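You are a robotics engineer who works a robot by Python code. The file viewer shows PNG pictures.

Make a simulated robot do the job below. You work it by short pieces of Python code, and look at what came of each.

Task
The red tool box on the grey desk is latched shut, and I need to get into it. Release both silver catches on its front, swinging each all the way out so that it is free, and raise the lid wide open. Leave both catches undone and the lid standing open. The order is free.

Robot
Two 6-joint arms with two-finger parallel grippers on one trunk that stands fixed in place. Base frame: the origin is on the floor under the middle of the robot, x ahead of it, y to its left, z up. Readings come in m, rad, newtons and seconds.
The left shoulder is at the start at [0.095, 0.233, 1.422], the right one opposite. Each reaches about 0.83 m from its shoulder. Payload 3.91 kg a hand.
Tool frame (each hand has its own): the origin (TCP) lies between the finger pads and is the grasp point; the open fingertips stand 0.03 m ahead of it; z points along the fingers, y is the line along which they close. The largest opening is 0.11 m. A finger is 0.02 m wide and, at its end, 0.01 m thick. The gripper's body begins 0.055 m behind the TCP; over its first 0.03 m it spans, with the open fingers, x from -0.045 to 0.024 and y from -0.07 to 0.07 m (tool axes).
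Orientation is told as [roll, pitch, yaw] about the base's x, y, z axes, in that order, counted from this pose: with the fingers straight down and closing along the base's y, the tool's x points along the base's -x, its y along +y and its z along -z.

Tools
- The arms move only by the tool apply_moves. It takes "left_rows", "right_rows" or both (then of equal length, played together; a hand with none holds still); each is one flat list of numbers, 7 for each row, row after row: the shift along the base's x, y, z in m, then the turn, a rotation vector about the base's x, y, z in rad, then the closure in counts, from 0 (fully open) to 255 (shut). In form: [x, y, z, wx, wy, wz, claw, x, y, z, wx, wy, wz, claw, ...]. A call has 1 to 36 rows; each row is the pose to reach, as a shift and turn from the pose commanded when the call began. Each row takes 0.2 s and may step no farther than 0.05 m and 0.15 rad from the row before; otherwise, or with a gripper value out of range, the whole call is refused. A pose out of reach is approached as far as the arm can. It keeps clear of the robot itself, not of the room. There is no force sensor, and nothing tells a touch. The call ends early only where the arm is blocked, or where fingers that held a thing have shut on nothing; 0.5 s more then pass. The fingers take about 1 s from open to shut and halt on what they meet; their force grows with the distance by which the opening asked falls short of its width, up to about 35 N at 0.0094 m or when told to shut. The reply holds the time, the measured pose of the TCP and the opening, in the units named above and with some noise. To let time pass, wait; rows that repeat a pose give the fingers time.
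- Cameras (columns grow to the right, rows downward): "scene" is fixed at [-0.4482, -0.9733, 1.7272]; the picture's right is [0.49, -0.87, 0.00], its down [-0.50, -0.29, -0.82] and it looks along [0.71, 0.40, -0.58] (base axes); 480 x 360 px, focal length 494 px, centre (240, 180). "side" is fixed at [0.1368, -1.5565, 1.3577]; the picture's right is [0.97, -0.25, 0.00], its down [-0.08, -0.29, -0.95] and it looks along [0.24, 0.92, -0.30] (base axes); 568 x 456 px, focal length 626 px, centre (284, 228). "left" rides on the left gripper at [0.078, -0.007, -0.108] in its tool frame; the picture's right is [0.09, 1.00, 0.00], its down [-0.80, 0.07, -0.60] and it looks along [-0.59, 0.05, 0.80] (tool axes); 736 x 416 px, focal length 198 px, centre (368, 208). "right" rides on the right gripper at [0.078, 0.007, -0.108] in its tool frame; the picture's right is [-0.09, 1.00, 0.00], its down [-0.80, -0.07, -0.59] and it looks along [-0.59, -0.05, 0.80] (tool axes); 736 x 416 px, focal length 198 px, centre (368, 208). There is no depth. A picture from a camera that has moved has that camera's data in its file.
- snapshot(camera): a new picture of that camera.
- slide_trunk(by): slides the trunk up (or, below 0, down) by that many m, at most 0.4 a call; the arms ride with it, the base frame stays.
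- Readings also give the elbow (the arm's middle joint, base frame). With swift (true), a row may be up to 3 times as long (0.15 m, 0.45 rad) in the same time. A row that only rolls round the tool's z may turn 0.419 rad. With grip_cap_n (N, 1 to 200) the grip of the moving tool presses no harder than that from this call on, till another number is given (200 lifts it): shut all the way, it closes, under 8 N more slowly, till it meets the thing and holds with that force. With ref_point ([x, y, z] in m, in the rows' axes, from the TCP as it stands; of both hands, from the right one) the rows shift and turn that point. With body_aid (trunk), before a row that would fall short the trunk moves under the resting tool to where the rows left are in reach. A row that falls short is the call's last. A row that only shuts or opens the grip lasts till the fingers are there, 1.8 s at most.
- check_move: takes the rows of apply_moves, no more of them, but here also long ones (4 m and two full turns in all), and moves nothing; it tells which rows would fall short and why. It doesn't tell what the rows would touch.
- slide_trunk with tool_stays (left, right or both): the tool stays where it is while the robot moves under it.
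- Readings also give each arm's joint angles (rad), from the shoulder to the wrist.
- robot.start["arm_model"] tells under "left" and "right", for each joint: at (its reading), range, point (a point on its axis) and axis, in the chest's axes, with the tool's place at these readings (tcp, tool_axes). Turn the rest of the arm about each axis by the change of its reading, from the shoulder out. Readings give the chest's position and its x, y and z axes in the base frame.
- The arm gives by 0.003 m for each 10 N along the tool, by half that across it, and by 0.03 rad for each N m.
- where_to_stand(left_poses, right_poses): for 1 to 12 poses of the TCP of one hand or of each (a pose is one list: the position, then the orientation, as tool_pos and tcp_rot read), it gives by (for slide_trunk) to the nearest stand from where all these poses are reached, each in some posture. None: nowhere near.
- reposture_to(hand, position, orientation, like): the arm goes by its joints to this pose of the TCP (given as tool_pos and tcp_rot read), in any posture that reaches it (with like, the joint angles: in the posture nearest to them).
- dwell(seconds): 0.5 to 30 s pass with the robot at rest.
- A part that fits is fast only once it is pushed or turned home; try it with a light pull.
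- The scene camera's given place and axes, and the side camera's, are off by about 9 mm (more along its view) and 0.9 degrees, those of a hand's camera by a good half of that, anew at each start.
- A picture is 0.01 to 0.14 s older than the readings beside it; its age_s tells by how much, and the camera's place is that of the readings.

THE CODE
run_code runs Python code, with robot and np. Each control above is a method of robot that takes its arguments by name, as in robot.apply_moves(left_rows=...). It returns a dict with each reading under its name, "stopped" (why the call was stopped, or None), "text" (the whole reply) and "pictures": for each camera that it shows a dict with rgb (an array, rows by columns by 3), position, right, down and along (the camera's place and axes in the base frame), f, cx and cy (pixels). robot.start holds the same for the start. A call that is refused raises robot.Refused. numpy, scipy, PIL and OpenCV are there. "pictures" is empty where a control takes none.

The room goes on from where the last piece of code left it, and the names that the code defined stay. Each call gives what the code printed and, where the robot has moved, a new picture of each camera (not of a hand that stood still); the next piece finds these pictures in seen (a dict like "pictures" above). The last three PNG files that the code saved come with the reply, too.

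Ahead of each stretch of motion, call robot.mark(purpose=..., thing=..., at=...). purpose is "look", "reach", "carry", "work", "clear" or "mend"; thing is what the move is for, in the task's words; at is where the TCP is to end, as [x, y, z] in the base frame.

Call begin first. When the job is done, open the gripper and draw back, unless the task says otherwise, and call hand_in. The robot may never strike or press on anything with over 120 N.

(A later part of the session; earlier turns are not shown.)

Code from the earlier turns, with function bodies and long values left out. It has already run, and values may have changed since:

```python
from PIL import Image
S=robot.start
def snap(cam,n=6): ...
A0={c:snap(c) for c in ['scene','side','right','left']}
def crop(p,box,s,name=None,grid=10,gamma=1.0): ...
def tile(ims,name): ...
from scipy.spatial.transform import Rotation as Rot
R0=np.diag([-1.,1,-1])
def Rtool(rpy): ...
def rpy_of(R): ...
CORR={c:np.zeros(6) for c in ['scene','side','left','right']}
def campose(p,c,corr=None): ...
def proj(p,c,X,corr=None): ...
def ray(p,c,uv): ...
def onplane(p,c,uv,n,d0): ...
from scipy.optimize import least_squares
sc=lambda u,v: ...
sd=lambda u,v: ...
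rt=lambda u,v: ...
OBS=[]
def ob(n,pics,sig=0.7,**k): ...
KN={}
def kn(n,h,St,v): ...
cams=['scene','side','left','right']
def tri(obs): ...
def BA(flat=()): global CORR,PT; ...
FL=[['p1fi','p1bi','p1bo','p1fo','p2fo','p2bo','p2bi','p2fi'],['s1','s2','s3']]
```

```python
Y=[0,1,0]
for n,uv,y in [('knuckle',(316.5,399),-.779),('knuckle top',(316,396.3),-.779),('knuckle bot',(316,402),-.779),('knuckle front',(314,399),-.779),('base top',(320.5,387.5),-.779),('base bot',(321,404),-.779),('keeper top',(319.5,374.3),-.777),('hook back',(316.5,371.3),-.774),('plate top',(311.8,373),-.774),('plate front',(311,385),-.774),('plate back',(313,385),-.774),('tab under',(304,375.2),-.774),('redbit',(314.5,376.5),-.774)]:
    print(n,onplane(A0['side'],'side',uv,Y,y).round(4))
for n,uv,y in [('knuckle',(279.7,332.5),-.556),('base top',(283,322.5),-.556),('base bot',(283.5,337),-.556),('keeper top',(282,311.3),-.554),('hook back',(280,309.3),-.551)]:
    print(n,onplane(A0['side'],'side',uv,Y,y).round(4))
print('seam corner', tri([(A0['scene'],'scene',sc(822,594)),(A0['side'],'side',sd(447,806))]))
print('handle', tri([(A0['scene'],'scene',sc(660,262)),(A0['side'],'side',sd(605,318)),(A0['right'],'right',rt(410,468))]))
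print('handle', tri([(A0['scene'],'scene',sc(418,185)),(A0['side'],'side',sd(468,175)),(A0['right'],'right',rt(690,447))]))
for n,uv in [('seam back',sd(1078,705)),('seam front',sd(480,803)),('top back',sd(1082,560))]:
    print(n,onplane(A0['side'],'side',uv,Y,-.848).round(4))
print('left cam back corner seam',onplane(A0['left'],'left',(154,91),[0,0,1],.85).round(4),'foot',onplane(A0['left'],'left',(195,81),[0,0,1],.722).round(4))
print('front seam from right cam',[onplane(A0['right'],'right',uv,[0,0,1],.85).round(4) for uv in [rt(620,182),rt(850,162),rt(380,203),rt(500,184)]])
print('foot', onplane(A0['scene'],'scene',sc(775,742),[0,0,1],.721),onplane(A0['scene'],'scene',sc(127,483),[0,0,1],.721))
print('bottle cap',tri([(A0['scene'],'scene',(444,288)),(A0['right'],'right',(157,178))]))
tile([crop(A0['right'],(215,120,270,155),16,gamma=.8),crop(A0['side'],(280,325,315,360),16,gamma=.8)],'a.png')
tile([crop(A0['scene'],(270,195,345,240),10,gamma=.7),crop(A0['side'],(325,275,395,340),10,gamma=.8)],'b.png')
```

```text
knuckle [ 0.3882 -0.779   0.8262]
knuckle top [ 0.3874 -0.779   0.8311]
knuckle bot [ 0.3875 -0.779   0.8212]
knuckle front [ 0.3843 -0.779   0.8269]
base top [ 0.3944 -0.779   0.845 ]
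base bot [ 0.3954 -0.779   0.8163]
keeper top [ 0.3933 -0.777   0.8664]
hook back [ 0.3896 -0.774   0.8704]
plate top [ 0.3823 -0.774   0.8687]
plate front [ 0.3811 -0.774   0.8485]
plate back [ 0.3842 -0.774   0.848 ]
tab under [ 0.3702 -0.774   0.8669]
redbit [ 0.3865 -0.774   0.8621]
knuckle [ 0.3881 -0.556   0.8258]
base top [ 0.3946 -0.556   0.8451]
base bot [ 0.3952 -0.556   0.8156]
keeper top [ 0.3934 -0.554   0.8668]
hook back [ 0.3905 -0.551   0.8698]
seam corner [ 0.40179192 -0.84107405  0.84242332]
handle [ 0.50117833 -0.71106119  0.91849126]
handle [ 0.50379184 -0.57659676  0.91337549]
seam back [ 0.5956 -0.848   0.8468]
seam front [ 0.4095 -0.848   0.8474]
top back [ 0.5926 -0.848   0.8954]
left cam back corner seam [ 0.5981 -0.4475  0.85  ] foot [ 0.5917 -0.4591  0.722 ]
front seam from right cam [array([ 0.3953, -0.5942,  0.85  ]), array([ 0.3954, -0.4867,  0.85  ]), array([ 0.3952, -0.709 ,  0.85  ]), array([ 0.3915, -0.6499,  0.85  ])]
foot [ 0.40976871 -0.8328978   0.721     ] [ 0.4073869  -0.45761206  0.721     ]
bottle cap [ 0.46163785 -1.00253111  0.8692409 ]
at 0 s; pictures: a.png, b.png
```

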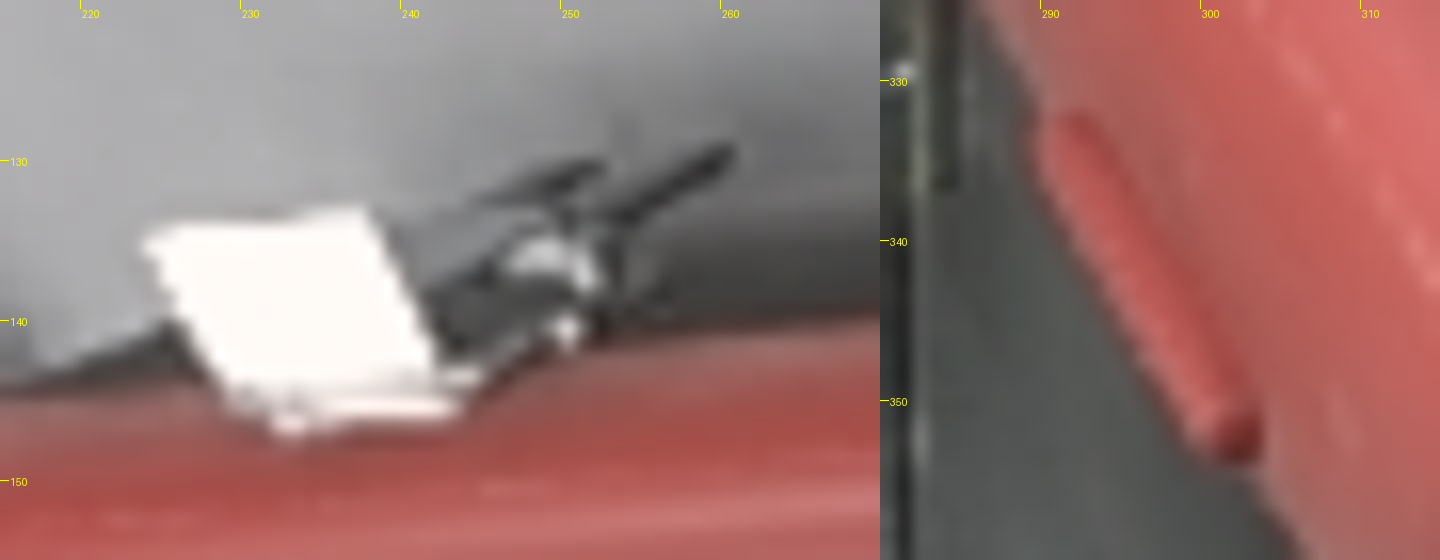

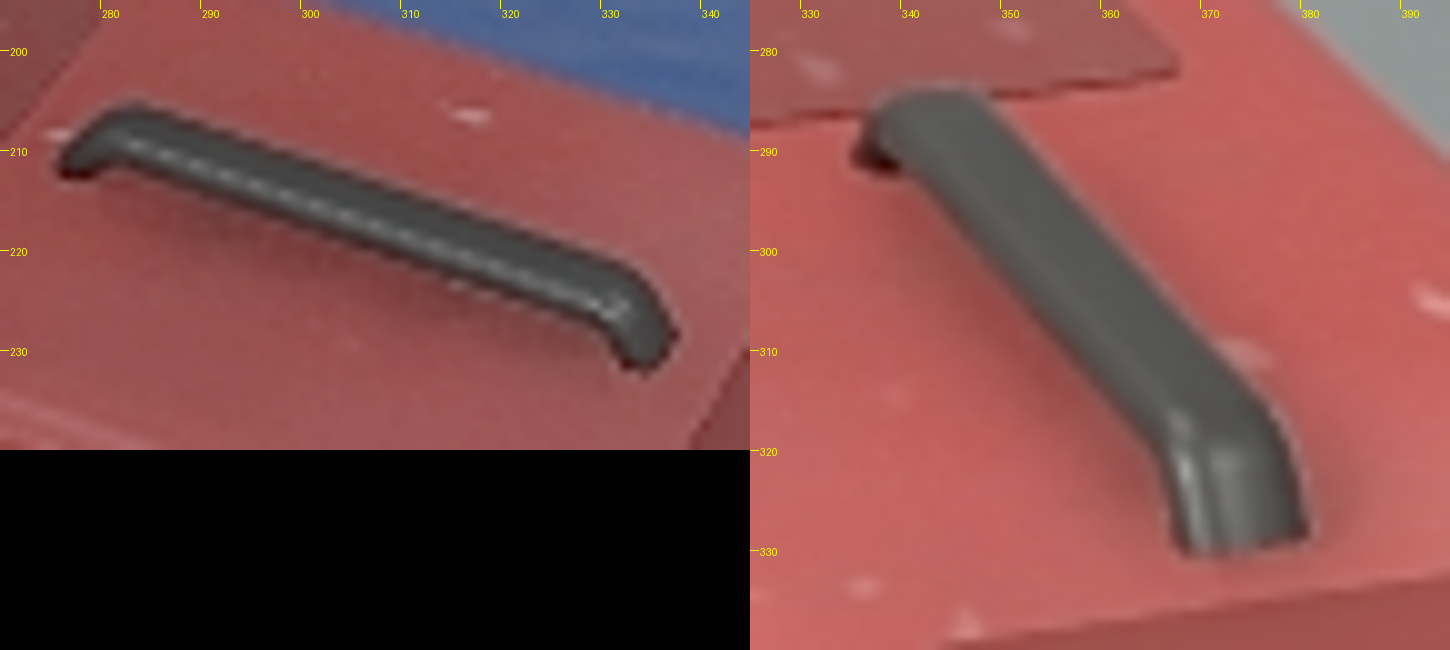

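```python
AM=S['arm_model']['right']
def fk(q):
    Rr=np.eye(3);t=np.zeros(3);pts=[]
    for i in range(7):
        a=np.array(AM['axis'][i]);p=np.array(AM['point'][i]);pts.append(Rr@p+t)
        Ri=Rot.from_rotvec(a*(q[i]-AM['at'][i])).as_matrix()
        t=t+Rr@(p-Ri@p);Rr=Rr@Ri
    return Rr@np.array(AM['tcp'])+t,Rr@np.array(AM['tool_axes']).T,pts
lo=np.array(AM['range'])[:,0]-1e-6;hi=np.array(AM['range'])[:,1]+1e-6
CH=np.array(S['chest position'])
def ik(T,R,q0,dz):
    def f(q):
        p,r,_=fk(q); return np.r_[p+CH+[0,0,dz]-T,.2*Rot.from_matrix(r@R.T).as_rotvec(),1e-4*(q-q0)]
    s=least_squares(f,np.clip(q0,lo,hi),bounds=(lo,hi)); return s.x,np.linalg.norm(s.fun[:6])
Ry=lambda d:Rot.from_rotvec([0,np.radians(d),0]).as_matrix()
Rz=lambda d:Rot.from_rotvec([0,0,np.radians(d)]).as_matrix()
def Rc(al): return Ry(-al)@R0
YL,YR,YM=-.535,-.758,-.6465
def catch_pose(y,th,al):
    H=np.array([.388,y,.826]); g=H+Ry(-th)@np.array([-.013,0,.041])
    R=Rc(al); return g-R[:,2]*.019,R
def lid_pose(th,al,roll):
    H=np.array([.603,YM,.846]); g=H+Ry(th)@np.array([-.206,0,0])
    R=Rc(al)@Rz(roll); up=Ry(-al)@np.array([1,0,0])
    return g-R[:,2]*.02+up*.05,R
def path(keys,n=6):
    out=[]
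    for (a,Ra),(b,Rb) in zip(keys[:-1],keys[1:]):
        w=Rot.from_matrix(Rb@Ra.T).as_rotvec()
        for s in np.linspace(0,1,n+1)[1:]: out.append((a+(b-a)*s,Rot.from_rotvec(w*s).as_matrix()@Ra))
    return out
for dz in (-.15,-.25,-.32):
  for roll in (90,-90):
    print('dz',dz,'roll',roll)
    keys=[(np.array(S['right_tool_pos'])+[0,0,dz],R0),catch_pose(YL,0,15),catch_pose(YL,100,80),catch_pose(YR,0,15),catch_pose(YR,100,80),lid_pose(0,90,roll),lid_pose(35,95,roll),lid_pose(70,100,roll),lid_pose(110,75,roll)]
    q=np.array(S['right_joint angles'])
    for i,(T,R) in enumerate(path(keys)):
        q,e=ik(T,R,q,dz)
        if i%6==5 and (roll==90 or i>24): print(i//6,q.round(2),round(e,4),(fk(q)[2][3]+CH+[0,0,dz]).round(2))
```

```text
dz -0.15 roll 90
0 [-1.15  2.28  0.    1.88  0.58 -0.04  1.54] 0.0548 [ 0.21 -0.52  1.4 ]
1 [-0.57  0.67  0.    1.57 -2.36 -0.3   3.  ] 0.0419 [-0.08 -0.44  1.03]
2 [ 0.09  1.18  0.    0.77 -1.73  1.17  2.36] 0.0 [ 0.12 -0.56  1.13]
3 [ 0.05  0.89 -0.    0.12 -0.18  1.21  0.92] 0.0255 [ 0.12 -0.51  1.05]
4 [-0.37  0.92 -0.    1.11  0.32  0.78  2.23] 0.0 [-0.01 -0.51  1.06]
5 [-0.49  1.17 -0.    1.4   0.78  0.68  2.01] 0.0 [-0.01 -0.55  1.15]
6 [-0.21  1.19 -0.    1.37  0.72  0.51  2.08] 0.0 [ 0.05 -0.56  1.14]
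7 [ 0.98  0.95 -0.    0.03 -1.07  0.95  3.  ] 0.0481 [ 0.33 -0.48  1.2 ]
dz -0.15 roll -90
4 [-0.37  0.92  0.    1.11  0.32  0.78 -0.92] 0.0 [-0.01 -0.51  1.06]
5 [-0.49  1.17  0.    1.4   0.78  0.68 -1.13] 0.0 [-0.01 -0.55  1.15]
6 [-0.21  1.19  0.    1.37  0.72  0.51 -1.06] 0.0 [ 0.05 -0.56  1.14]
7 [ 0.47  1.02  0.    0.97 -1.46  0.54  0.76] 0.0 [ 0.22 -0.52  1.12]
dz -0.25 roll 90
0 [-0.48  1.68  0.    1.92  1.45 -0.84  0.31] 0.0 [ 0.07 -0.58  1.2 ]
1 [-0.72  0.95  0.    1.78 -2.1  -0.37  3.  ] 0.0128 [-0.09 -0.5   1.02]
2 [-0.04  1.4   0.    0.98 -1.54  1.24  2.51] 0.0 [ 0.09 -0.58  1.11]
3 [-0.26  1.05  0.    0.65  0.04  1.01  1.03] 0.0 [ 0.03 -0.54  1.  ]
4 [-0.61  1.21  0.    1.44  0.82  0.69  1.99] 0.0 [-0.03 -0.55  1.07]
5 [-0.91  1.69  0.    1.61  1.48  0.98  1.77] 0.0 [ 0.04 -0.58  1.21]
6 [-0.41  1.56  0.    1.52  1.31  0.59  1.84] 0.0 [ 0.06 -0.58  1.16]
7 [ 0.5   1.04  0.    0.89 -0.62  0.49  3.  ] 0.0855 [ 0.23 -0.53  1.03]
dz -0.25 roll -90
4 [-0.61  1.21  0.    1.44  0.82  0.69 -1.15] 0.0 [-0.03 -0.55  1.07]
5 [-0.91  1.69  0.    1.61  1.48  0.98 -1.37] 0.0 [ 0.04 -0.58  1.21]
6 [-0.41  1.56  0.    1.52  1.31  0.59 -1.3 ] 0.0 [ 0.06 -0.58  1.16]
7 [ 0.56  1.14  0.    1.07 -1.62  0.65  1.04] 0.0 [ 0.22 -0.54  1.07]
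dz -0.32 roll 90
0 [-0.41  1.87 -0.    1.89  1.68 -0.93  0.27] 0.0274 [ 0.1  -0.57  1.19]
1 [-0.88  1.24  0.    1.91 -1.79 -0.56  2.92] 0.0 [-0.07 -0.55  1.04]
2 [-1.15  2.14  0.    1.   -0.09  0.84  2.04] 0.0044 [ 0.17 -0.55  1.21]
3 [-0.5   1.23  0.    0.96  0.33  0.87  0.98] 0.0 [-0.   -0.56  1.  ]
4 [-0.89  1.55  0.    1.6   1.32  0.88  1.79] 0.0 [ 0.01 -0.58  1.11]
5 [-1.04  1.87  0.    1.54  1.62  1.25  1.86] 0.0385 [ 0.09 -0.57  1.18]
6 [-0.63  1.87  0.    1.49  1.6   0.84  1.89] 0.0171 [ 0.1  -0.57  1.19]
7 [-1.13  2.53  0.    0.93  1.53  0.68  2.76] 0.0 [ 0.28 -0.47  1.25]
dz -0.32 roll -90
4 [-0.89  1.55  0.    1.6   1.32  0.88 -1.35] 0.0 [ 0.01 -0.58  1.11]
5 [-1.04  1.87  0.    1.53  1.62  1.25 -1.28] 0.0385 [ 0.09 -0.57  1.18]
6 [-0.63  1.87  0.    1.49  1.6   0.84 -1.25] 0.0171 [ 0.1  -0.57  1.19]
7 [-1.13  2.53  0.    0.93  1.53  0.68 -0.38] 0.0 [ 0.28 -0.47  1.25]
at 0 s; pictures: none, as the robot has not moved
```

```python
AX=np.array(AM['axis']);PP=np.array(AM['point']);AT=np.array(AM['at']);TCP0=np.array(AM['tcp']);TA=np.array(AM['tool_axes']).T
def skew(a): return np.array([[0,-a[2],a[1]],[a[2],0,-a[0]],[-a[1],a[0],0]])
KK=[skew(a/max(np.linalg.norm(a),1e-9)) for a in AX]
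J6=[0,1,3,4,5,6]
def fkj(q):
    Rr=np.eye(3);t=np.zeros(3);pts=[];ax=[]
    for i in J6:
        pts.append(Rr@PP[i]+t);ax.append(Rr@AX[i]);d=q[i]-AT[i]
        Ri=np.eye(3)+np.sin(d)*KK[i]+(1-np.cos(d))*KK[i]@KK[i]
        t=t+Rr@(PP[i]-Ri@PP[i]);Rr=Rr@Ri
    p=Rr@TCP0+t;ax=np.array(ax);pts=np.array(pts)
    return p,Rr@TA,np.r_[np.cross(ax,p-pts).T,.2*ax.T],pts
def ik(T,R,q0,dz,it=30):
    q=np.array(q0,float)
    for _ in range(it):
        p,r,J,_p=fkj(q); e=np.r_[T-p-CH-[0,0,dz],.2*Rot.from_matrix(R@r.T).as_rotvec()]
        if np.linalg.norm(e)<1e-4: break
        d=np.linalg.solve(J.T@J+1e-5*np.eye(6),J.T@e); d*=min(1,.4/np.abs(d).max())
        q[J6]+=d; q=np.clip(q,lo,hi)
    return q,np.linalg.norm(e)
rng=np.random.default_rng(0)
def allik(T,R,dz,n=25):
    out=[]
    for _ in range(n):
        q,e=ik(T,R,rng.uniform(lo,hi),dz,40)
        if e<1e-3 and not any(np.abs(q-o).max()<.05 for o in out): out.append(q)
    return sorted(out,key=lambda q:q[5])
KP={'L0':catch_pose(YL,0,15),'L45':catch_pose(YL,45,45),'L100':catch_pose(YL,100,80),'R0':catch_pose(YR,0,15),'R45':catch_pose(YR,45,45),'R100':catch_pose(YR,100,80),'lid0':lid_pose(0,90,-90),'lid70':lid_pose(70,100,-90),'lid110':lid_pose(110,80,-90)}
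for dz in (-.05,-.12,-.2):
    print('dz',dz)
    for k,(T,R) in KP.items():
        sol=allik(T,R,dz)
        fa=[]
        if sol:
            pts=fkj(sol[0])[3]; fa=pts[4]-pts[3]; fa=(fa/np.linalg.norm(fa)).round(2)
        print(k,[q[J6].round(2).tolist() for q in sol],fa)
```

```text
dz -0.05
L0 [[-0.2, 0.86, 1.55, 0.89, -1.11, -0.08]] [ 0.98 -0.07 -0.2 ]
L45 [[-0.46, 0.78, 1.5, 1.23, -0.33, -0.5], [-0.46, 0.78, 1.5, -1.91, 0.33, 2.64]] [ 0.87 -0.16 -0.47]
L100 [[-0.25, 0.54, 0.78, -0.03, 0.88, 0.55]] [ 0.51 -0.4  -0.76]
R0 [] []
R45 [] []
R100 [] []
lid0 [[-0.03, 0.72, 0.44, 0.01, 1.16, -0.85]] [ 0.4  -0.6  -0.69]
lid70 [[-0.08, 0.94, 1.08, -2.84, -0.67, 2.26], [-0.08, 0.94, 1.08, 0.3, 0.67, -0.88]] [ 0.86 -0.39 -0.33]
lid110 [[0.47, 0.87, 0.7, -0.88, 0.52, 0.02]] [ 0.86 -0.5  -0.14]
dz -0.12
L0 [[-0.25, 1.05, 1.72, 1.02, -1.15, 0.08]] [ 0.98  0.07 -0.16]
L45 [[-0.57, 0.98, 1.73, 0.97, -0.33, -0.02]] [ 0.9  -0.01 -0.44]
L100 [[-0.44, 0.64, 1.21, 0.1, 0.63, 0.54]] [ 0.71 -0.3  -0.64]
R0 [[0.15, 1.12, 0.66, 1.37, -1.14, -0.85], [0.15, 1.12, 0.66, -1.77, 1.14, 2.29]] [ 0.69 -0.68 -0.25]
R45 [[-0.15, 1.07, 0.68, 2.28, -0.79, -1.48], [-0.15, 1.07, 0.68, -0.86, 0.79, 1.66]] [ 0.54 -0.71 -0.45]
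R100 [] []
lid0 [[-0.3, 0.85, 0.97, 0.22, 0.85, -0.88]] [ 0.66 -0.48 -0.58]
lid70 [[-0.17, 1.11, 1.3, -2.57, -0.54, 2.15], [-0.17, 1.11, 1.3, 0.57, 0.54, -0.99]] [ 0.92 -0.28 -0.27]
lid110 [[0.43, 0.97, 0.92, 1.99, -0.46, -2.72], [0.43, 0.97, 0.92, -1.15, 0.46, 0.42]] [ 0.91 -0.41  0.02]
dz -0.2
L0 [[-0.33, 1.36, 1.87, 1.23, -1.07, 0.24], [-0.33, 1.36, 1.87, -1.91, 1.07, -2.9]] [ 0.95  0.21 -0.24]
L45 [[-0.75, 1.34, 1.93, 0.45, -0.23, 0.84], [-0.75, 1.34, 1.93, -2.69, 0.23, -2.3]] [ 0.8   0.17 -0.58]
L100 [[-0.61, 0.8, 1.55, -2.71, -0.45, -2.78], [-0.61, 0.8, 1.55, 0.43, 0.45, 0.37]] [ 0.81 -0.16 -0.56]
R0 [[0.02, 1.29, 0.9, 1.5, -1.21, -0.69], [0.02, 1.29, 0.9, -1.64, 1.21, 2.45]] [ 0.79 -0.6  -0.15]
R45 [[-0.39, 1.28, 0.98, 2.43, -0.68, -1.32], [-0.39, 1.28, 0.98, -0.71, 0.67, 1.82]] [ 0.66 -0.61 -0.44]
R100 [] []
lid0 [[-0.49, 1.04, 1.3, -2.6, -0.7, 2.13], [-0.49, 1.05, 1.3, 0.54, 0.7, -1.01]] [ 0.77 -0.34 -0.55]
lid70 [[-0.29, 1.35, 1.46, -2.14, -0.51, 1.95], [-0.29, 1.35, 1.46, 1.01, 0.51, -1.19]] [ 0.94 -0.18 -0.29]
lid110 [[0.46, 1.08, 1.06, 1.74, -0.49, -2.35], [0.46, 1.08, 1.06, -1.4, 0.49, 0.8]] [ 0.93 -0.33  0.18]
at 0 s; pictures: none, as the robot has not moved
```

```python
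qh=np.array([-0.61,0.8,0,1.55,0.43,0.45,0.37])
for dz in (-.22,-.25,-.28):
    print('dz',dz)
    for y in (YL,YR):
        for th,al in [(0,55),(0,65),(0,75),(0,85),(45,70),(45,85),(90,75),(90,90),(120,75),(120,90),(150,75)]:
            T,R=catch_pose(y,th,al); q,e=ik(T,R,qh,dz,60)
            print(y,th,al,q[J6].round(2),round(e,4))
```

```text
dz -0.22
-0.535 0 55 [-0.8   1.42  1.96  2.53  0.21 -1.19] 0.0
-0.535 0 65 [-0.76  1.26  1.91  1.84  0.23 -0.65] 0.0
-0.535 0 75 [-0.72  1.11  1.83  1.26  0.31 -0.21] 0.0
-0.535 0 85 [-0.66  0.98  1.74  0.9   0.46  0.04] 0.0
-0.535 45 70 [-0.78  1.11  1.84  1.25  0.28 -0.21] 0.0
-0.535 45 85 [-0.69  0.92  1.69  0.76  0.51  0.14] 0.0001
-0.535 90 75 [-0.69  0.93  1.7   0.71  0.33  0.19] 0.0
-0.535 90 90 [-0.6   0.78  1.52  0.49  0.64  0.3 ] 0.0
-0.535 120 75 [-0.62  0.87  1.63  0.51  0.32  0.33] 0.0
-0.535 120 90 [-0.54  0.74  1.44  0.4   0.65  0.36] 0.0
-0.535 150 75 [-0.55  0.83  1.58  0.37  0.29  0.45] 0.0001
-0.758 0 55 [-0.42  1.32  1.02 -0.38  0.63  1.61] 0.0
-0.758 0 65 [-0.4   1.24  0.95 -0.13  0.7   1.32] 0.0
-0.758 0 75 [-0.34  1.16  0.85  0.03  0.82  1.13] 0.0
-0.758 0 85 [-0.24  1.07  0.7   0.12  1.    1.01] 0.0001
-0.758 45 70 [-0.39  1.16  0.86 -0.02  0.81  1.16] 0.0
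-0.758 45 85 [-0.23  1.04  0.6   0.1   1.09  0.98] 0.0
-0.758 90 75 [-0.24  1.04  0.62 -0.07  0.99  1.08] 0.0
-0.758 90 90 [ 0.14  0.92  0.03 -0.1   1.51  0.97] 0.0161
-0.758 120 75 [-0.11  1.    0.45 -0.17  1.06  1.07] 0.0
-0.758 120 90 [ 0.11  0.89  0.03 -0.08  1.45  0.97] 0.0392
-0.758 150 75 [ 0.08  0.96  0.19 -0.29  1.18  1.05] 0.0
dz -0.25
-0.535 0 55 [-1.06  1.8   2.    2.06  0.52 -0.43] 0.0
-0.535 0 65 [-0.88  1.46  1.97  1.87  0.4  -0.54] 0.0001
-0.535 0 75 [-0.8   1.26  1.91  1.5   0.41 -0.34] 0.0
-0.535 0 85 [-0.73  1.09  1.82  1.14  0.49 -0.11] 0.0
-0.535 45 70 [-0.86  1.26  1.92  1.51  0.38 -0.35] 0.0
-0.535 45 85 [-0.76  1.03  1.78  0.97  0.53 -0.  ] 0.0
-0.535 90 75 [-0.75  1.04  1.79  1.01  0.35 -0.03] 0.0
-0.535 90 90 [-0.66  0.86  1.62  0.65  0.61  0.2 ] 0.0
-0.535 120 75 [-0.68  0.96  1.73  0.81  0.3   0.11] 0.0
-0.535 120 90 [-0.59  0.81  1.55  0.54  0.61  0.27] 0.0
-0.535 150 75 [-0.6   0.92  1.68  0.66  0.26  0.23] 0.0
-0.758 0 55 [-0.52  1.41  1.08 -0.23  0.6   1.57] 0.0
-0.758 0 65 [-0.5   1.33  1.04  0.01  0.66  1.3 ] 0.0
-0.758 0 75 [-0.43  1.24  0.96  0.16  0.77  1.11] 0.0
-0.758 0 85 [-0.34  1.15  0.84  0.23  0.93  0.99] 0.0
-0.758 45 70 [-0.49  1.24  0.96  0.11  0.76  1.14] 0.0
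-0.758 45 85 [-0.35  1.11  0.77  0.22  1.    0.97] 0.0
-0.758 90 75 [-0.35  1.11  0.78  0.04  0.9   1.08] 0.0001
-0.758 90 90 [-0.14  0.99  0.43  0.09  1.24  0.96] 0.0
-0.758 120 75 [-0.25  1.06  0.67 -0.07  0.94  1.1 ] 0.0
-0.758 120 90 [ 0.21  0.94  0.03 -0.14  1.54  0.97] 0.0055
-0.758 150 75 [-0.14  1.03  0.57 -0.16  0.97  1.12] 0.0
dz -0.28
-0.535 0 55 [-0.99  1.85  2.08  1.89  0.57 -0.25] 0.1287
-0.535 0 65 [-1.08  1.77  2.03  1.88  0.69 -0.33] 0.0351
-0.535 0 75 [-0.92  1.46  1.97  1.66  0.59 -0.36] 0.0
-0.535 0 85 [-0.81  1.23  1.9   1.35  0.58 -0.22] 0.0001
-0.535 45 70 [-0.99  1.47  1.98  1.66  0.57 -0.36] 0.0
-0.535 45 85 [-0.83  1.15  1.86  1.19  0.59 -0.13] 0.0
-0.535 90 75 [-0.83  1.16  1.87  1.28  0.42 -0.2 ] 0.0
-0.535 90 90 [-0.72  0.95  1.72  0.84  0.61  0.08] 0.0
-0.535 120 75 [-0.74  1.07  1.81  1.12  0.33 -0.11] 0.0
-0.535 120 90 [-0.65  0.89  1.66  0.71  0.58  0.16] 0.0
-0.535 150 75 [-0.66  1.02  1.77  1.01  0.27 -0.04] 0.0
-0.758 0 55 [-0.65  1.53  1.13  0.01  0.59  1.48] 0.0
-0.758 0 65 [-0.6   1.43  1.1   0.2   0.65  1.23] 0.0
-0.758 0 75 [-0.53  1.33  1.04  0.31  0.75  1.06] 0.0
-0.758 0 85 [-0.44  1.23  0.94  0.36  0.88  0.96] 0.0
-0.758 45 70 [-0.59  1.33  1.05  0.27  0.74  1.09] 0.0
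-0.758 45 85 [-0.45  1.18  0.89  0.34  0.95  0.94] 0.0
-0.758 90 75 [-0.45  1.19  0.9   0.16  0.84  1.06] 0.0001
-0.758 90 90 [-0.28  1.06  0.66  0.22  1.11  0.94] 0.0001
-0.758 120 75 [-0.35  1.13  0.82  0.04  0.86  1.1 ] 0.0001
-0.758 120 90 [-0.16  1.01  0.52  0.12  1.17  0.96] 0.0
-0.758 150 75 [-0.25  1.1   0.75 -0.06  0.87  1.13] 0.0
at 0 s; pictures: none, as the robot has not moved
```

```python
DZ=-.24
def catch_pose(y,th,al,back=0,g0=(-.010,0,.040)):
    H=np.array([.388,y,.826]); g=H+Ry(-th)@np.array(g0)
    R=Rc(al); return g-R[:,2]*(.023+back),R
T,R=catch_pose(YL,0,80,.04); print(T,rpy_of(R))
qp,e=ik(T,R,qh,DZ,60); print(qp.round(2),e)
q0=np.array(S['right_joint angles'])
for s in np.linspace(0,1,7):
    p,r,_,pts=fkj(q0+(qp-q0)*s); print((p+CH).round(3),r[:,2].round(2),(pts[2]+CH).round(2))
keys=[(T,R),catch_pose(YL,0,80),catch_pose(YL,110,90),catch_pose(YL,110,90,.035),catch_pose(YR,0,70,.04),catch_pose(YR,0,70),catch_pose(YR,110,80),catch_pose(YR,110,80,.035),lid_pose(0,90,-90),lid_pose(35,95,-90),lid_pose(70,105,-90),lid_pose(110,85,-90)]
q=qp
for i,(T_,R_) in enumerate(path(keys)):
    q,e=ik(T_,R_,q,DZ)
    if i%3==2: print(i/6,q[J6].round(2),round(e,4))
```

```text
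[ 0.31595711 -0.535       0.87693984] [ 0.        -1.3962634  0.       ]
[-0.89  1.19  0.    1.89  1.25  0.56 -0.16] 2.1081322551606123e-06
[ 0.342 -0.451  1.211] [ 0.01 -0.   -1.  ] [ 0.11 -0.56  1.54]
[ 0.368 -0.447  1.174] [ 0.22  0.15 -0.96] [ 0.09 -0.57  1.5 ]
[ 0.386 -0.451  1.148] [ 0.44  0.25 -0.86] [ 0.07 -0.58  1.46]
[ 0.392 -0.464  1.13 ] [ 0.64  0.27 -0.72] [ 0.04 -0.58  1.43]
[ 0.383 -0.485  1.12 ] [ 0.8   0.23 -0.55] [ 0.   -0.58  1.39]
[ 0.358 -0.51   1.116] [ 0.92  0.13 -0.36] [-0.04 -0.56  1.37]
[ 0.316 -0.535  1.117] [ 0.98 -0.   -0.17] [-0.08 -0.54  1.35]
0.3333333333333333 [-0.82  1.16  1.87  1.24  0.49 -0.17] 0.0001
0.8333333333333334 [-0.74  1.12  1.84  1.23  0.42 -0.17] 0.0001
1.3333333333333333 [-0.68  0.95  1.71  0.81  0.48  0.1 ] 0.0
1.8333333333333333 [-0.61  0.81  1.55  0.54  0.63  0.27] 0.0
2.3333333333333335 [-0.66  0.81  1.56  0.55  0.66  0.26] 0.0
2.8333333333333335 [-0.7   0.81  1.57  0.56  0.7   0.26] 0.0
3.3333333333333335 [-0.74  1.15  1.41  0.67  0.68  0.5 ] 0.0001
3.8333333333333335 [-0.62  1.33  1.05  0.3   0.76  1.06] 0.0
4.333333333333333 [-0.53  1.29  1.01  0.18  0.74  1.13] 0.0
4.833333333333333 [-0.44  1.26  0.97  0.05  0.72  1.2 ] 0.0
5.333333333333333 [-0.35  1.14  0.82  0.04  0.86  1.1 ] 0.0
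5.833333333333333 [-0.21  1.03  0.57 -0.01  1.06  1.03] 0.0
6.333333333333333 [-0.27  1.04  0.61  0.04  1.06  1.01] 0.0
6.833333333333333 [-0.33  1.05  0.64  0.09  1.07  0.99] 0.0
7.333333333333333 [-0.54  1.12  1.15  0.5   0.77 -0.09] 0.0
7.833333333333333 [-0.58  1.17  1.42  0.76  0.68 -1.12] 0.0
8.333333333333334 [-0.67  1.35  1.52  1.06  0.73 -1.26] 0.0
8.833333333333334 [-0.82  1.59  1.59  1.39  0.89 -1.36] 0.0
9.333333333333334 [-0.59  1.53  1.55  1.32  0.76 -1.34] 0.0
9.833333333333334 [-0.33  1.43  1.49  1.18  0.61 -1.29] 0.0
10.333333333333334 [ 0.05  1.29  1.35  0.18  0.22 -0.46] 0.0
10.833333333333334 [ 0.44  1.13  1.11 -1.31  0.43  0.77] 0.0
at 0 s; pictures: none, as the robot has not moved
```

```python
robot.mark(purpose="reach",thing="left silver catch",at=catch_pose(YL,0,80)[0].round(4).tolist())
r=robot.reposture_to(hand='right',position=(T-[0,0,DZ]).tolist(),orientation=rpy_of(R).tolist(),like=qp.tolist())
print(r['text'])
if not r['stopped'] and np.linalg.norm(np.array(r['right_tool_pos'])-(T-[0,0,DZ]))<.01:
    r=robot.slide_trunk(by=DZ); print(r['text'])
```

```text
time_s: 2.7
left_tool_pos: [0.5982, -0.0469, 1.1607]
left_tcp_rot: [0.002, 0.0, 0.0]
left_width: 0.1099
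left_joint angles: [1.026, -0.339, 0.0, 1.042, -0.08, -2.021, 0.463]
left_elbow: [0.3531, 0.0776, 1.2446]
right_tool_pos: [0.3171, -0.536, 1.1158]
right_tcp_rot: [-0.002, -1.4, -0.001]
right_width: 0.1101
right_joint angles: [-0.904, 1.197, 0.0, 1.901, 1.272, 0.581, -0.192]
right_elbow: [-0.0838, -0.5435, 1.3568]
trunk travel left (down, up): [-0.909, 0.031]
chest position: [0.004, -0.0043, 1.4139]
chest axes: [[1.0, 0.0, -0.0028], [0.0, 1.0, 0.0029], [0.0028, -0.0029, 1.0]]
time_s: 6.2
left_tool_pos: [0.5988, -0.0462, 0.9219]
left_tcp_rot: [0.002, 0.0, 0.0]
left_width: 0.1099
left_joint angles: [1.03, -0.339, 0.0, 1.038, -0.077, -2.021, 0.464]
left_elbow: [0.3547, 0.0763, 1.0047]
right_tool_pos: [0.3172, -0.5359, 0.8762]
right_tcp_rot: [0.007, -1.396, -0.007]
right_width: 0.1101
right_joint angles: [-0.906, 1.208, 0.0, 1.902, 1.281, 0.581, -0.192]
right_elbow: [-0.0805, -0.546, 1.1163]
trunk travel left (down, up): [-0.669, 0.271]
chest position: [0.0019, -0.0027, 1.1733]
chest axes: [[1.0, 0.0, -0.0025], [0.0, 1.0, 0.0028], [0.0025, -0.0028, 1.0]]
at 6 s; pictures: scene, right, left, side
```

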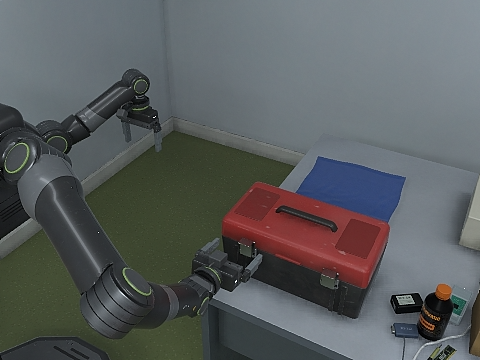

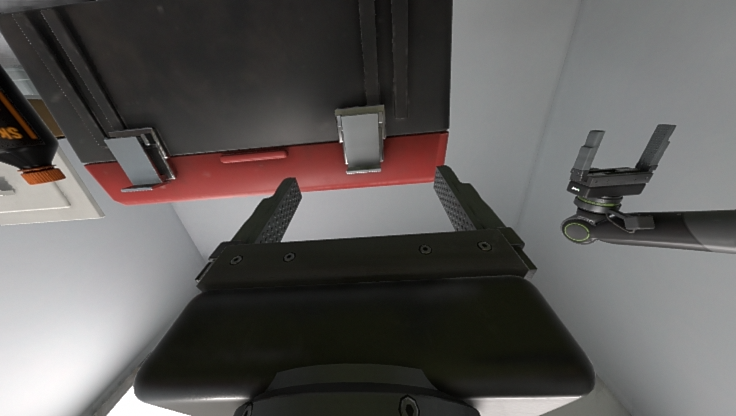

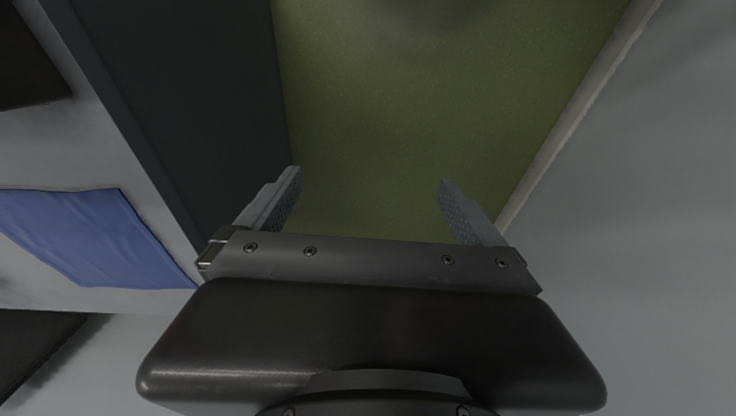

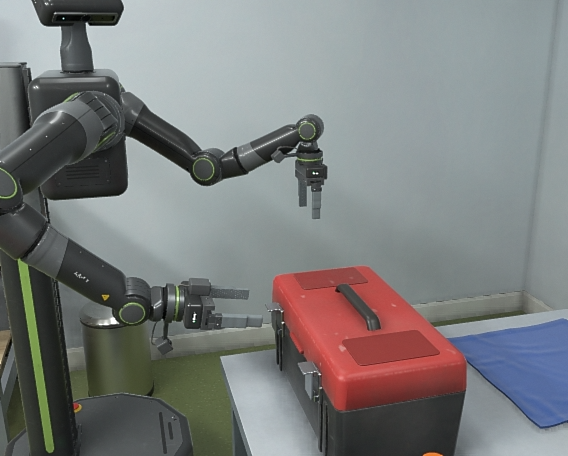

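```python
S1=r
A1={c:snap(c) for c in ['scene','side','right']}
for n in ['tabL+','tabL-','tabR+','tabR-','plateL+','plateL-','plateR+','plateR-','lip+','lip-']: print(n,proj(A1['right'],'right',PT[n]).round(1))
Tt=np.array(S1['right_tool_pos']);Rt=Rtool(S1['right_tcp_rot'])
for v in [(.01,.055,.03),(-.01,.055,.03),(.01,-.065,.03),(-.01,-.065,.03)]: print(v,proj(A1['side'],'side',Tt+Rt@np.array(v)).round(1),proj(A1['scene'],'scene',Tt+Rt@np.array(v)).round(1))
crop(A1['right'],(320,95,400,190),10,'a.png',gamma=.7)
crop(A1['right'],(90,115,300,210),7,'b.png',gamma=.7)
crop(A1['side'],(225,280,295,340),14,'c.png',gamma=.9)
```

```text
tabL+ [384.9 169.6]
tabL- [349.2 174.4]
tabR+ [152.8 187.9]
tabR- [122.1 190.2]
plateL+ [382.8 110.7]
plateL- [345.  118.1]
plateR+ [134.9 134.1]
plateR- [102.2 138.1]
lip+ [287.8 154. ]
lip- [222.2 158.6]
(0.01, 0.055, 0.03) [247.8 300.9] [220.2 245.9]
(-0.01, 0.055, 0.03) [249.3 291.2] [220.8 239.3]
(0.01, -0.065, 0.03) [261.7 329. ] [262.5 262.4]
(-0.01, -0.065, 0.03) [263.4 318.4] [263.4 255.6]
at 6 s; pictures: a.png, b.png, c.png
```

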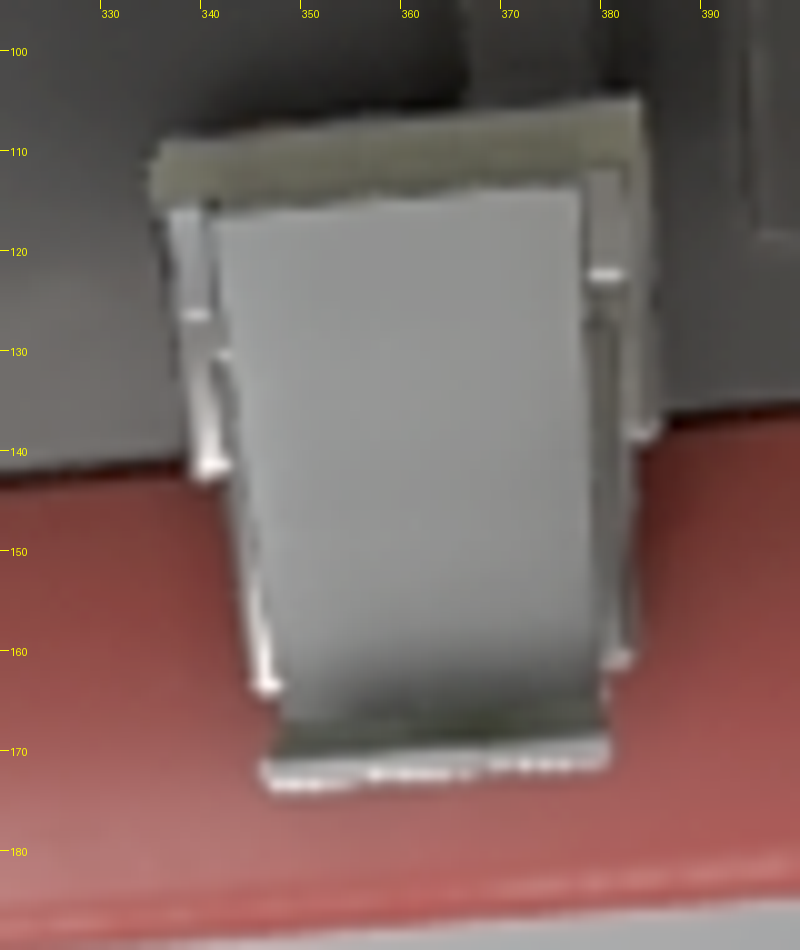

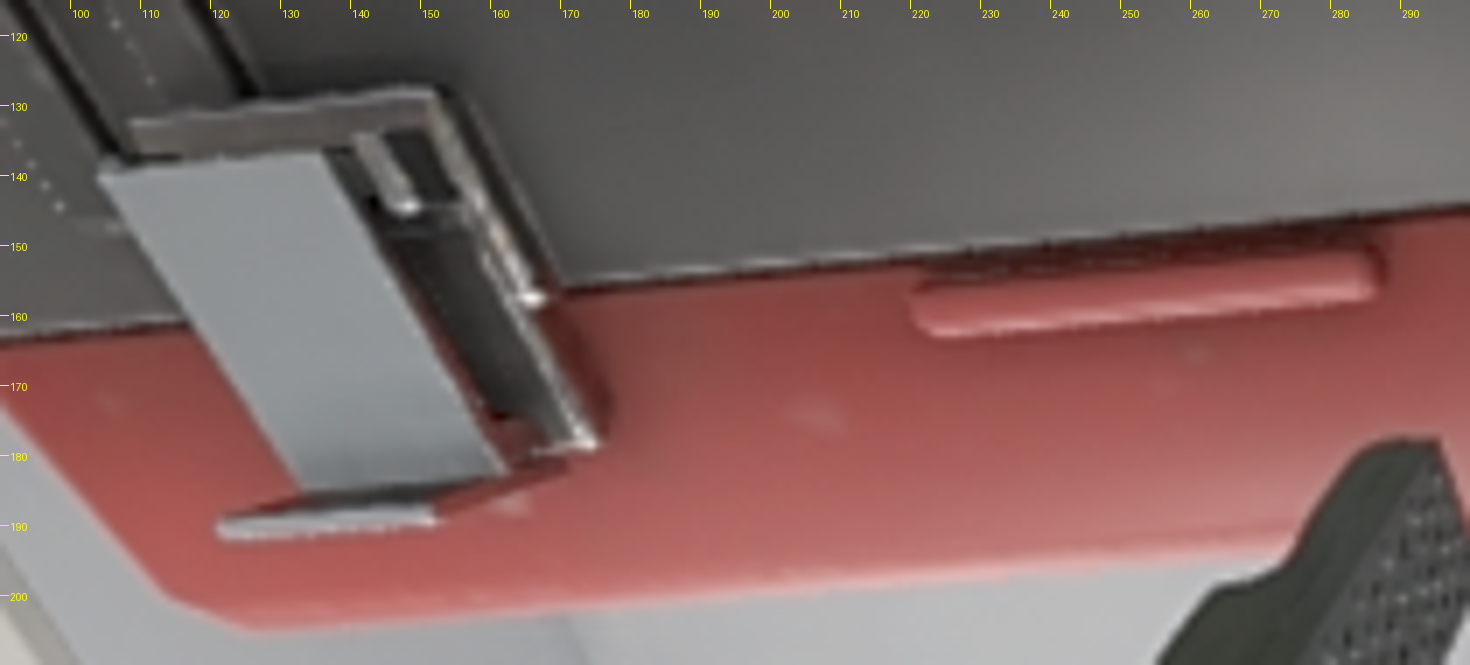

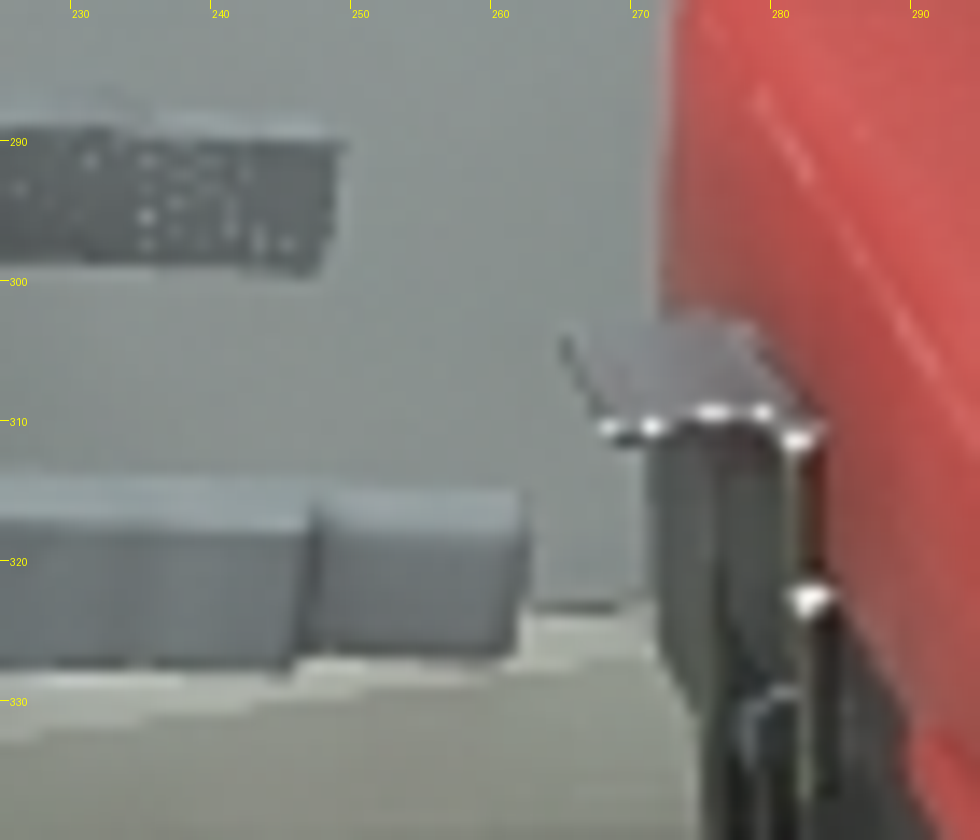

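```python
ob('tabL+',A1,.5,right=(381,171.8));ob('tabL-',A1,.5,right=(346.3,174.3))
ob('tabR+',A1,.5,right=(153,189.8));ob('tabR-',A1,.5,right=(121.5,192))
ob('plateL+',A1,.5,right=(378,113.5));ob('plateL-',A1,.5,right=(341.5,116.3))
ob('plateR+',A1,.5,right=(136,136.7));ob('plateR-',A1,.5,right=(103.5,139.3))
kn('m1','right',S1,(.01,.055,.03));ob('m1',A1,.4,side=(247.7,299.9))
kn('m2','right',S1,(-.01,.055,.03));ob('m2',A1,.4,side=(249.5,290))
kn('m3','right',S1,(.01,-.064,.03));ob('m3',A1,.5,side=(261.5,327.5))
kn('m4','right',S1,(-.01,-.064,.03));ob('m4',A1,.5,side=(263,317.3))
BA(FL+[['tabL+','tabL-','tabR+','tabR-'],['plateL+','plateL-','plateR+','plateR-']])
p=A1['right']
print('knuckle top R+',onplane(p,'right',(148,144.3),Y,-.740).round(4),'bot',onplane(p,'right',(142,134),Y,-.740).round(4))
print('keeper top R+',onplane(p,'right',(173.5,178.2),Y,-.741).round(4))
for uv in [(200,153.7),(295,145.7),(390,137),(253,150.5),(253,152.5),(253,160.5)]: print(uv,[onplane(p,'right',uv,[1,0,0],x).round(4) for x in (.390,.397)])
for uv in [(380.5,122.3),(380.5,112),(339.5,126.3),(339,115.5)]: print(uv,onplane(p,'right',uv,[1,0,0],.385).round(4))
```

```text
scene [-0.0013 -0.0009  0.0034 -0.0013  0.015   0.003 ]
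side [ 0.0025 -0.0039 -0.0048 -0.0058  0.0032  0.0097]
left [-0.0011  0.0002 -0.0017 -0.0001 -0.0056 -0.0044]
right [ 0.0037  0.0012 -0.004  -0.0036 -0.0075 -0.0026]
cl1 [ 1.0818 -0.7998  0.73  ] [('scene', [-0.1, 0.1]), ('left', [-0.0, 0.1])]
deskc [ 0.2929 -0.4311  0.7198] [('scene', [-0.1, -0.7]), ('side', [0.1, 0.3]), ('right', [-0.1, -0.2])]
lip+ [ 0.3917 -0.6161  0.8523] [('scene', [-0.4, -0.1]), ('side', [-0.2, 0.2]), ('right', [-0.3, 0.5])]
lip- [ 0.391  -0.6834  0.8516] [('scene', [0.3, 0.2]), ('side', [-0.2, -0.1]), ('right', [0.2, 0.2])]
p1bi [ 0.5651 -0.7498  0.9012] [('scene', [-0.1, -0.2]), ('side', [-0.0, 0.3])]
p1bo [ 0.5632 -0.8284  0.9014] [('scene', [-0.1, 0.1]), ('side', [0.1, 0.3]), ('right', [0.3, -0.3])]
p1fi [ 0.4381 -0.7491  0.901 ] [('scene', [-0.3, -0.3]), ('side', [-0.1, 0.1]), ('right', [-0.3, 0.2])]
p1fo [ 0.4369 -0.8287  0.9009] [('scene', [-0.4, -0.1]), ('side', [0.1, -0.1]), ('right', [-0.5, 0.0])]
p2bi [ 0.5639 -0.5477  0.901 ] [('scene', [-0.0, 0.3]), ('side', [0.3, -0.1]), ('right', [0.5, -0.0]), ('left', [-0.1, -0.0])]
p2bo [ 0.5636 -0.4708  0.9013] [('scene', [0.2, 0.0]), ('side', [-0.5, 0.3]), ('right', [-0.2, 0.3]), ('left', [0.2, 0.0])]
p2fi [ 0.4374 -0.549   0.9009] [('scene', [-0.4, -0.1]), ('side', [-0.2, -0.2]), ('right', [-0.5, 0.4])]
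p2fo [ 0.4376 -0.471   0.901 ] [('scene', [-0.1, -0.1]), ('side', [-0.1, -0.0]), ('right', [-0.1, 0.1])]
plateL+ [ 0.3814 -0.5221  0.823 ] [('scene', [0.4, -0.6]), ('side', [-0.4, -0.1]), ('right', [-0.0, -0.2])]
plateL- [ 0.3802 -0.5534  0.8227] [('scene', [0.1, -0.1]), ('side', [-0.0, 1.1]), ('right', [0.1, 0.1])]
plateR+ [ 0.3812 -0.7457  0.8229] [('scene', [-0.1, -0.2]), ('side', [0.2, -0.8]), ('right', [-0.1, -0.1])]
plateR- [ 0.3808 -0.7777  0.8226] [('scene', [-0.2, 0.1]), ('side', [0.3, -0.3]), ('right', [-0.0, 0.1])]
s1 [ 0.4268 -0.5762  0.9004] [('scene', [0.3, 0.0]), ('side', [0.0, -0.2]), ('right', [0.1, -0.2])]
s2 [ 0.4304 -0.7723  0.9008] [('scene', [0.2, 0.2]), ('side', [-0.1, 0.0]), ('right', [0.2, 0.1])]
s3 [ 0.5673 -0.653   0.9003] [('scene', [0.1, 0.0]), ('side', [-0.1, -0.1]), ('right', [0.0, 0.1])]
s4 [ 0.5381 -0.5227  0.9024] [('scene', [0.1, 0.1]), ('side', [0.0, -0.0]), ('right', [0.2, -0.0]), ('left', [-0.0, 0.0])]
s5 [ 0.496  -0.5316  0.9028] [('scene', [0.2, 0.2]), ('side', [-0.0, -0.1]), ('right', [0.1, -0.0])]
tabL+ [ 0.3687 -0.5227  0.8705] [('scene', [0.3, 0.0]), ('side', [-0.1, -0.6]), ('right', [-0.6, -0.1]), ('right', [0.1, -0.1])]
tabL- [ 0.368  -0.5543  0.8703] [('scene', [-0.3, 0.2]), ('side', [0.5, 0.0]), ('right', [-0.2, -0.1]), ('right', [0.0, 0.1])]
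tabR+ [ 0.3691 -0.7453  0.8707] [('scene', [-0.3, -0.4]), ('side', [-0.1, -0.4]), ('right', [-0.1, 0.4]), ('right', [-0.2, -0.2])]
tabR- [ 0.3688 -0.7781  0.8705] [('scene', [0.1, 0.3]), ('side', [-0.0, -0.3]), ('right', [-0.2, -0.0]), ('right', [0.0, -0.1])]
k1 [ 0.346  -0.3999  1.176 ] [('side', [0.8, -0.4])]
k2 [ 0.3459 -0.5179  1.1762] [('side', [0.2, -0.2])]
k3 [0.5982 0.0083 1.1309] [('side', [0.1, -0.1])]
k4 [ 0.5982 -0.1097  1.1307] [('side', [0.2, -0.2])]
k5 [ 0.336  -0.3999  1.1761] [('scene', [0.0, -0.2]), ('right', [-0.3, 0.2])]
k6 [ 0.3359 -0.5189  1.1762] [('scene', [-1.6, -0.2])]
k7 [0.5882 0.0083 1.1309] [('scene', [0.0, 0.1]), ('left', [0.0, -0.5])]
k8 [ 0.5882 -0.1107  1.1307] [('scene', [-0.7, 0.0])]
k9 [ 0.3359 -0.5099  1.1762] [('right', [0.5, -0.1])]
k10 [ 0.3559 -0.5099  1.1761] [('right', [0.6, 0.1])]
k11 [ 0.356  -0.3999  1.176 ] [('right', [-0.3, 0.3])]
k12 [ 0.5882 -0.1017  1.1307] [('left', [0.2, -0.3])]
k13 [ 0.6082 -0.1017  1.1307] [('left', [-0.0, 0.7])]
k14 [0.6082 0.0083 1.1309] [('left', [-0.2, 0.2])]
m1 [ 0.345  -0.4809  0.8612] [('side', [0.0, 0.3])]
m2 [ 0.3485 -0.4809  0.8809] [('side', [-0.2, 0.5])]
m3 [ 0.345  -0.5999  0.8611] [('side', [-0.1, 0.4])]
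m4 [ 0.3485 -0.5999  0.8808] [('side', [0.2, 0.1])]
knuckle top R+ [ 0.3826 -0.74    0.8305] bot [ 0.3825 -0.74    0.8213]
keeper top R+ [ 0.3895 -0.741   0.8661]
(200, 153.7) [array([ 0.39  , -0.7008,  0.844 ]), array([ 0.397 , -0.707 ,  0.8449])]
(295, 145.7) [array([ 0.39  , -0.6037,  0.8444]), array([ 0.397 , -0.6065,  0.8453])]
(390, 137) [array([ 0.39  , -0.512 ,  0.8442]), array([ 0.397 , -0.5115,  0.8451])]
(253, 150.5) [array([ 0.39  , -0.6463,  0.8454]), array([ 0.397 , -0.6506,  0.8463])]
(253, 152.5) [array([ 0.39  , -0.647 ,  0.8473]), array([ 0.397 , -0.6513,  0.8483])]
(253, 160.5) [array([ 0.39  , -0.6498,  0.855 ]), array([ 0.397 , -0.6542,  0.8563])]
(380.5, 122.3) [ 0.385  -0.5203  0.8304]
(380.5, 112) [ 0.385  -0.5198  0.8222]
(339.5, 126.3) [ 0.385  -0.5572  0.8306]
(339, 115.5) [ 0.385  -0.5563  0.8218]
at 6 s; pictures: none, as the robot has not moved
```

```python
YL,YR,YM=-.538,-.7615,-.650
def catch_pose(y,th,al,back=0,g0=(-.008,0,.040)):
    H=np.array([.386,y,.826]); g=H+Ry(-th)@np.array(g0)
    R=Rc(al); return g-R[:,2]*(.023+back),R
CUR=[(T+np.array(S1['right_tool_pos']))/2,R.copy()]
cnt=lambda w:float(np.clip(255*(1-w/.11),0,255))
def mkrows(ps):
    rows=[]
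    for T_,R_,g in ps: rows+=list(T_-CUR[0])+list(Rot.from_matrix(R_@CUR[1].T).as_rotvec())+[g]
    return [float(x) for x in rows]
def go(ps,**k):
    global last
    last=robot.apply_moves(right_rows=mkrows(ps),**k)
    CUR[0],CUR[1]=ps[-1][0].copy(),ps[-1][1].copy()
    print('stopped',last['stopped'],'t',last['time_s'],'aim',CUR[0].round(4),'at',last['right_tool_pos'],'rot err',Rot.from_matrix(Rtool(last['right_tcp_rot'])@CUR[1].T).as_rotvec().round(3),'w',last['right_width'],'q',last['right_joint angles'],'chest',last['chest position'])
    if last['stopped']: print(last['text'])
    return last
robot.mark(purpose="reach",thing="left silver catch",at=catch_pose(YL,0,80)[0].round(4).tolist())
ps=[(*catch_pose(YL,0,80,b),cnt(w)) for b,w in [(.028,.085),(.015,.065),(.005,.052),(0,.048)]]+[(*catch_pose(YL,0,80),255)]
go(ps,grip_cap_n=16)
A2={c:snap(c,3) for c in ['side','right']}
crop(A2['right'],(300,95,430,215),7,'a.png',gamma=.7)
crop(A2['side'],(235,285,305,345),12,'b.png',gamma=.9)
```

```text
stopped None t 10.8 aim [ 0.3553 -0.538   0.87  ] at [0.3572, -0.5395, 0.8684] rot err [ 0.001  0.005 -0.   ] w 0.0318 q [-0.756, 1.148, 0.0, 1.852, 1.253, 0.438, -0.185] chest [0.0041, -0.0031, 1.1725]
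at 11 s; pictures: scene, right, side, a.png, b.png
```

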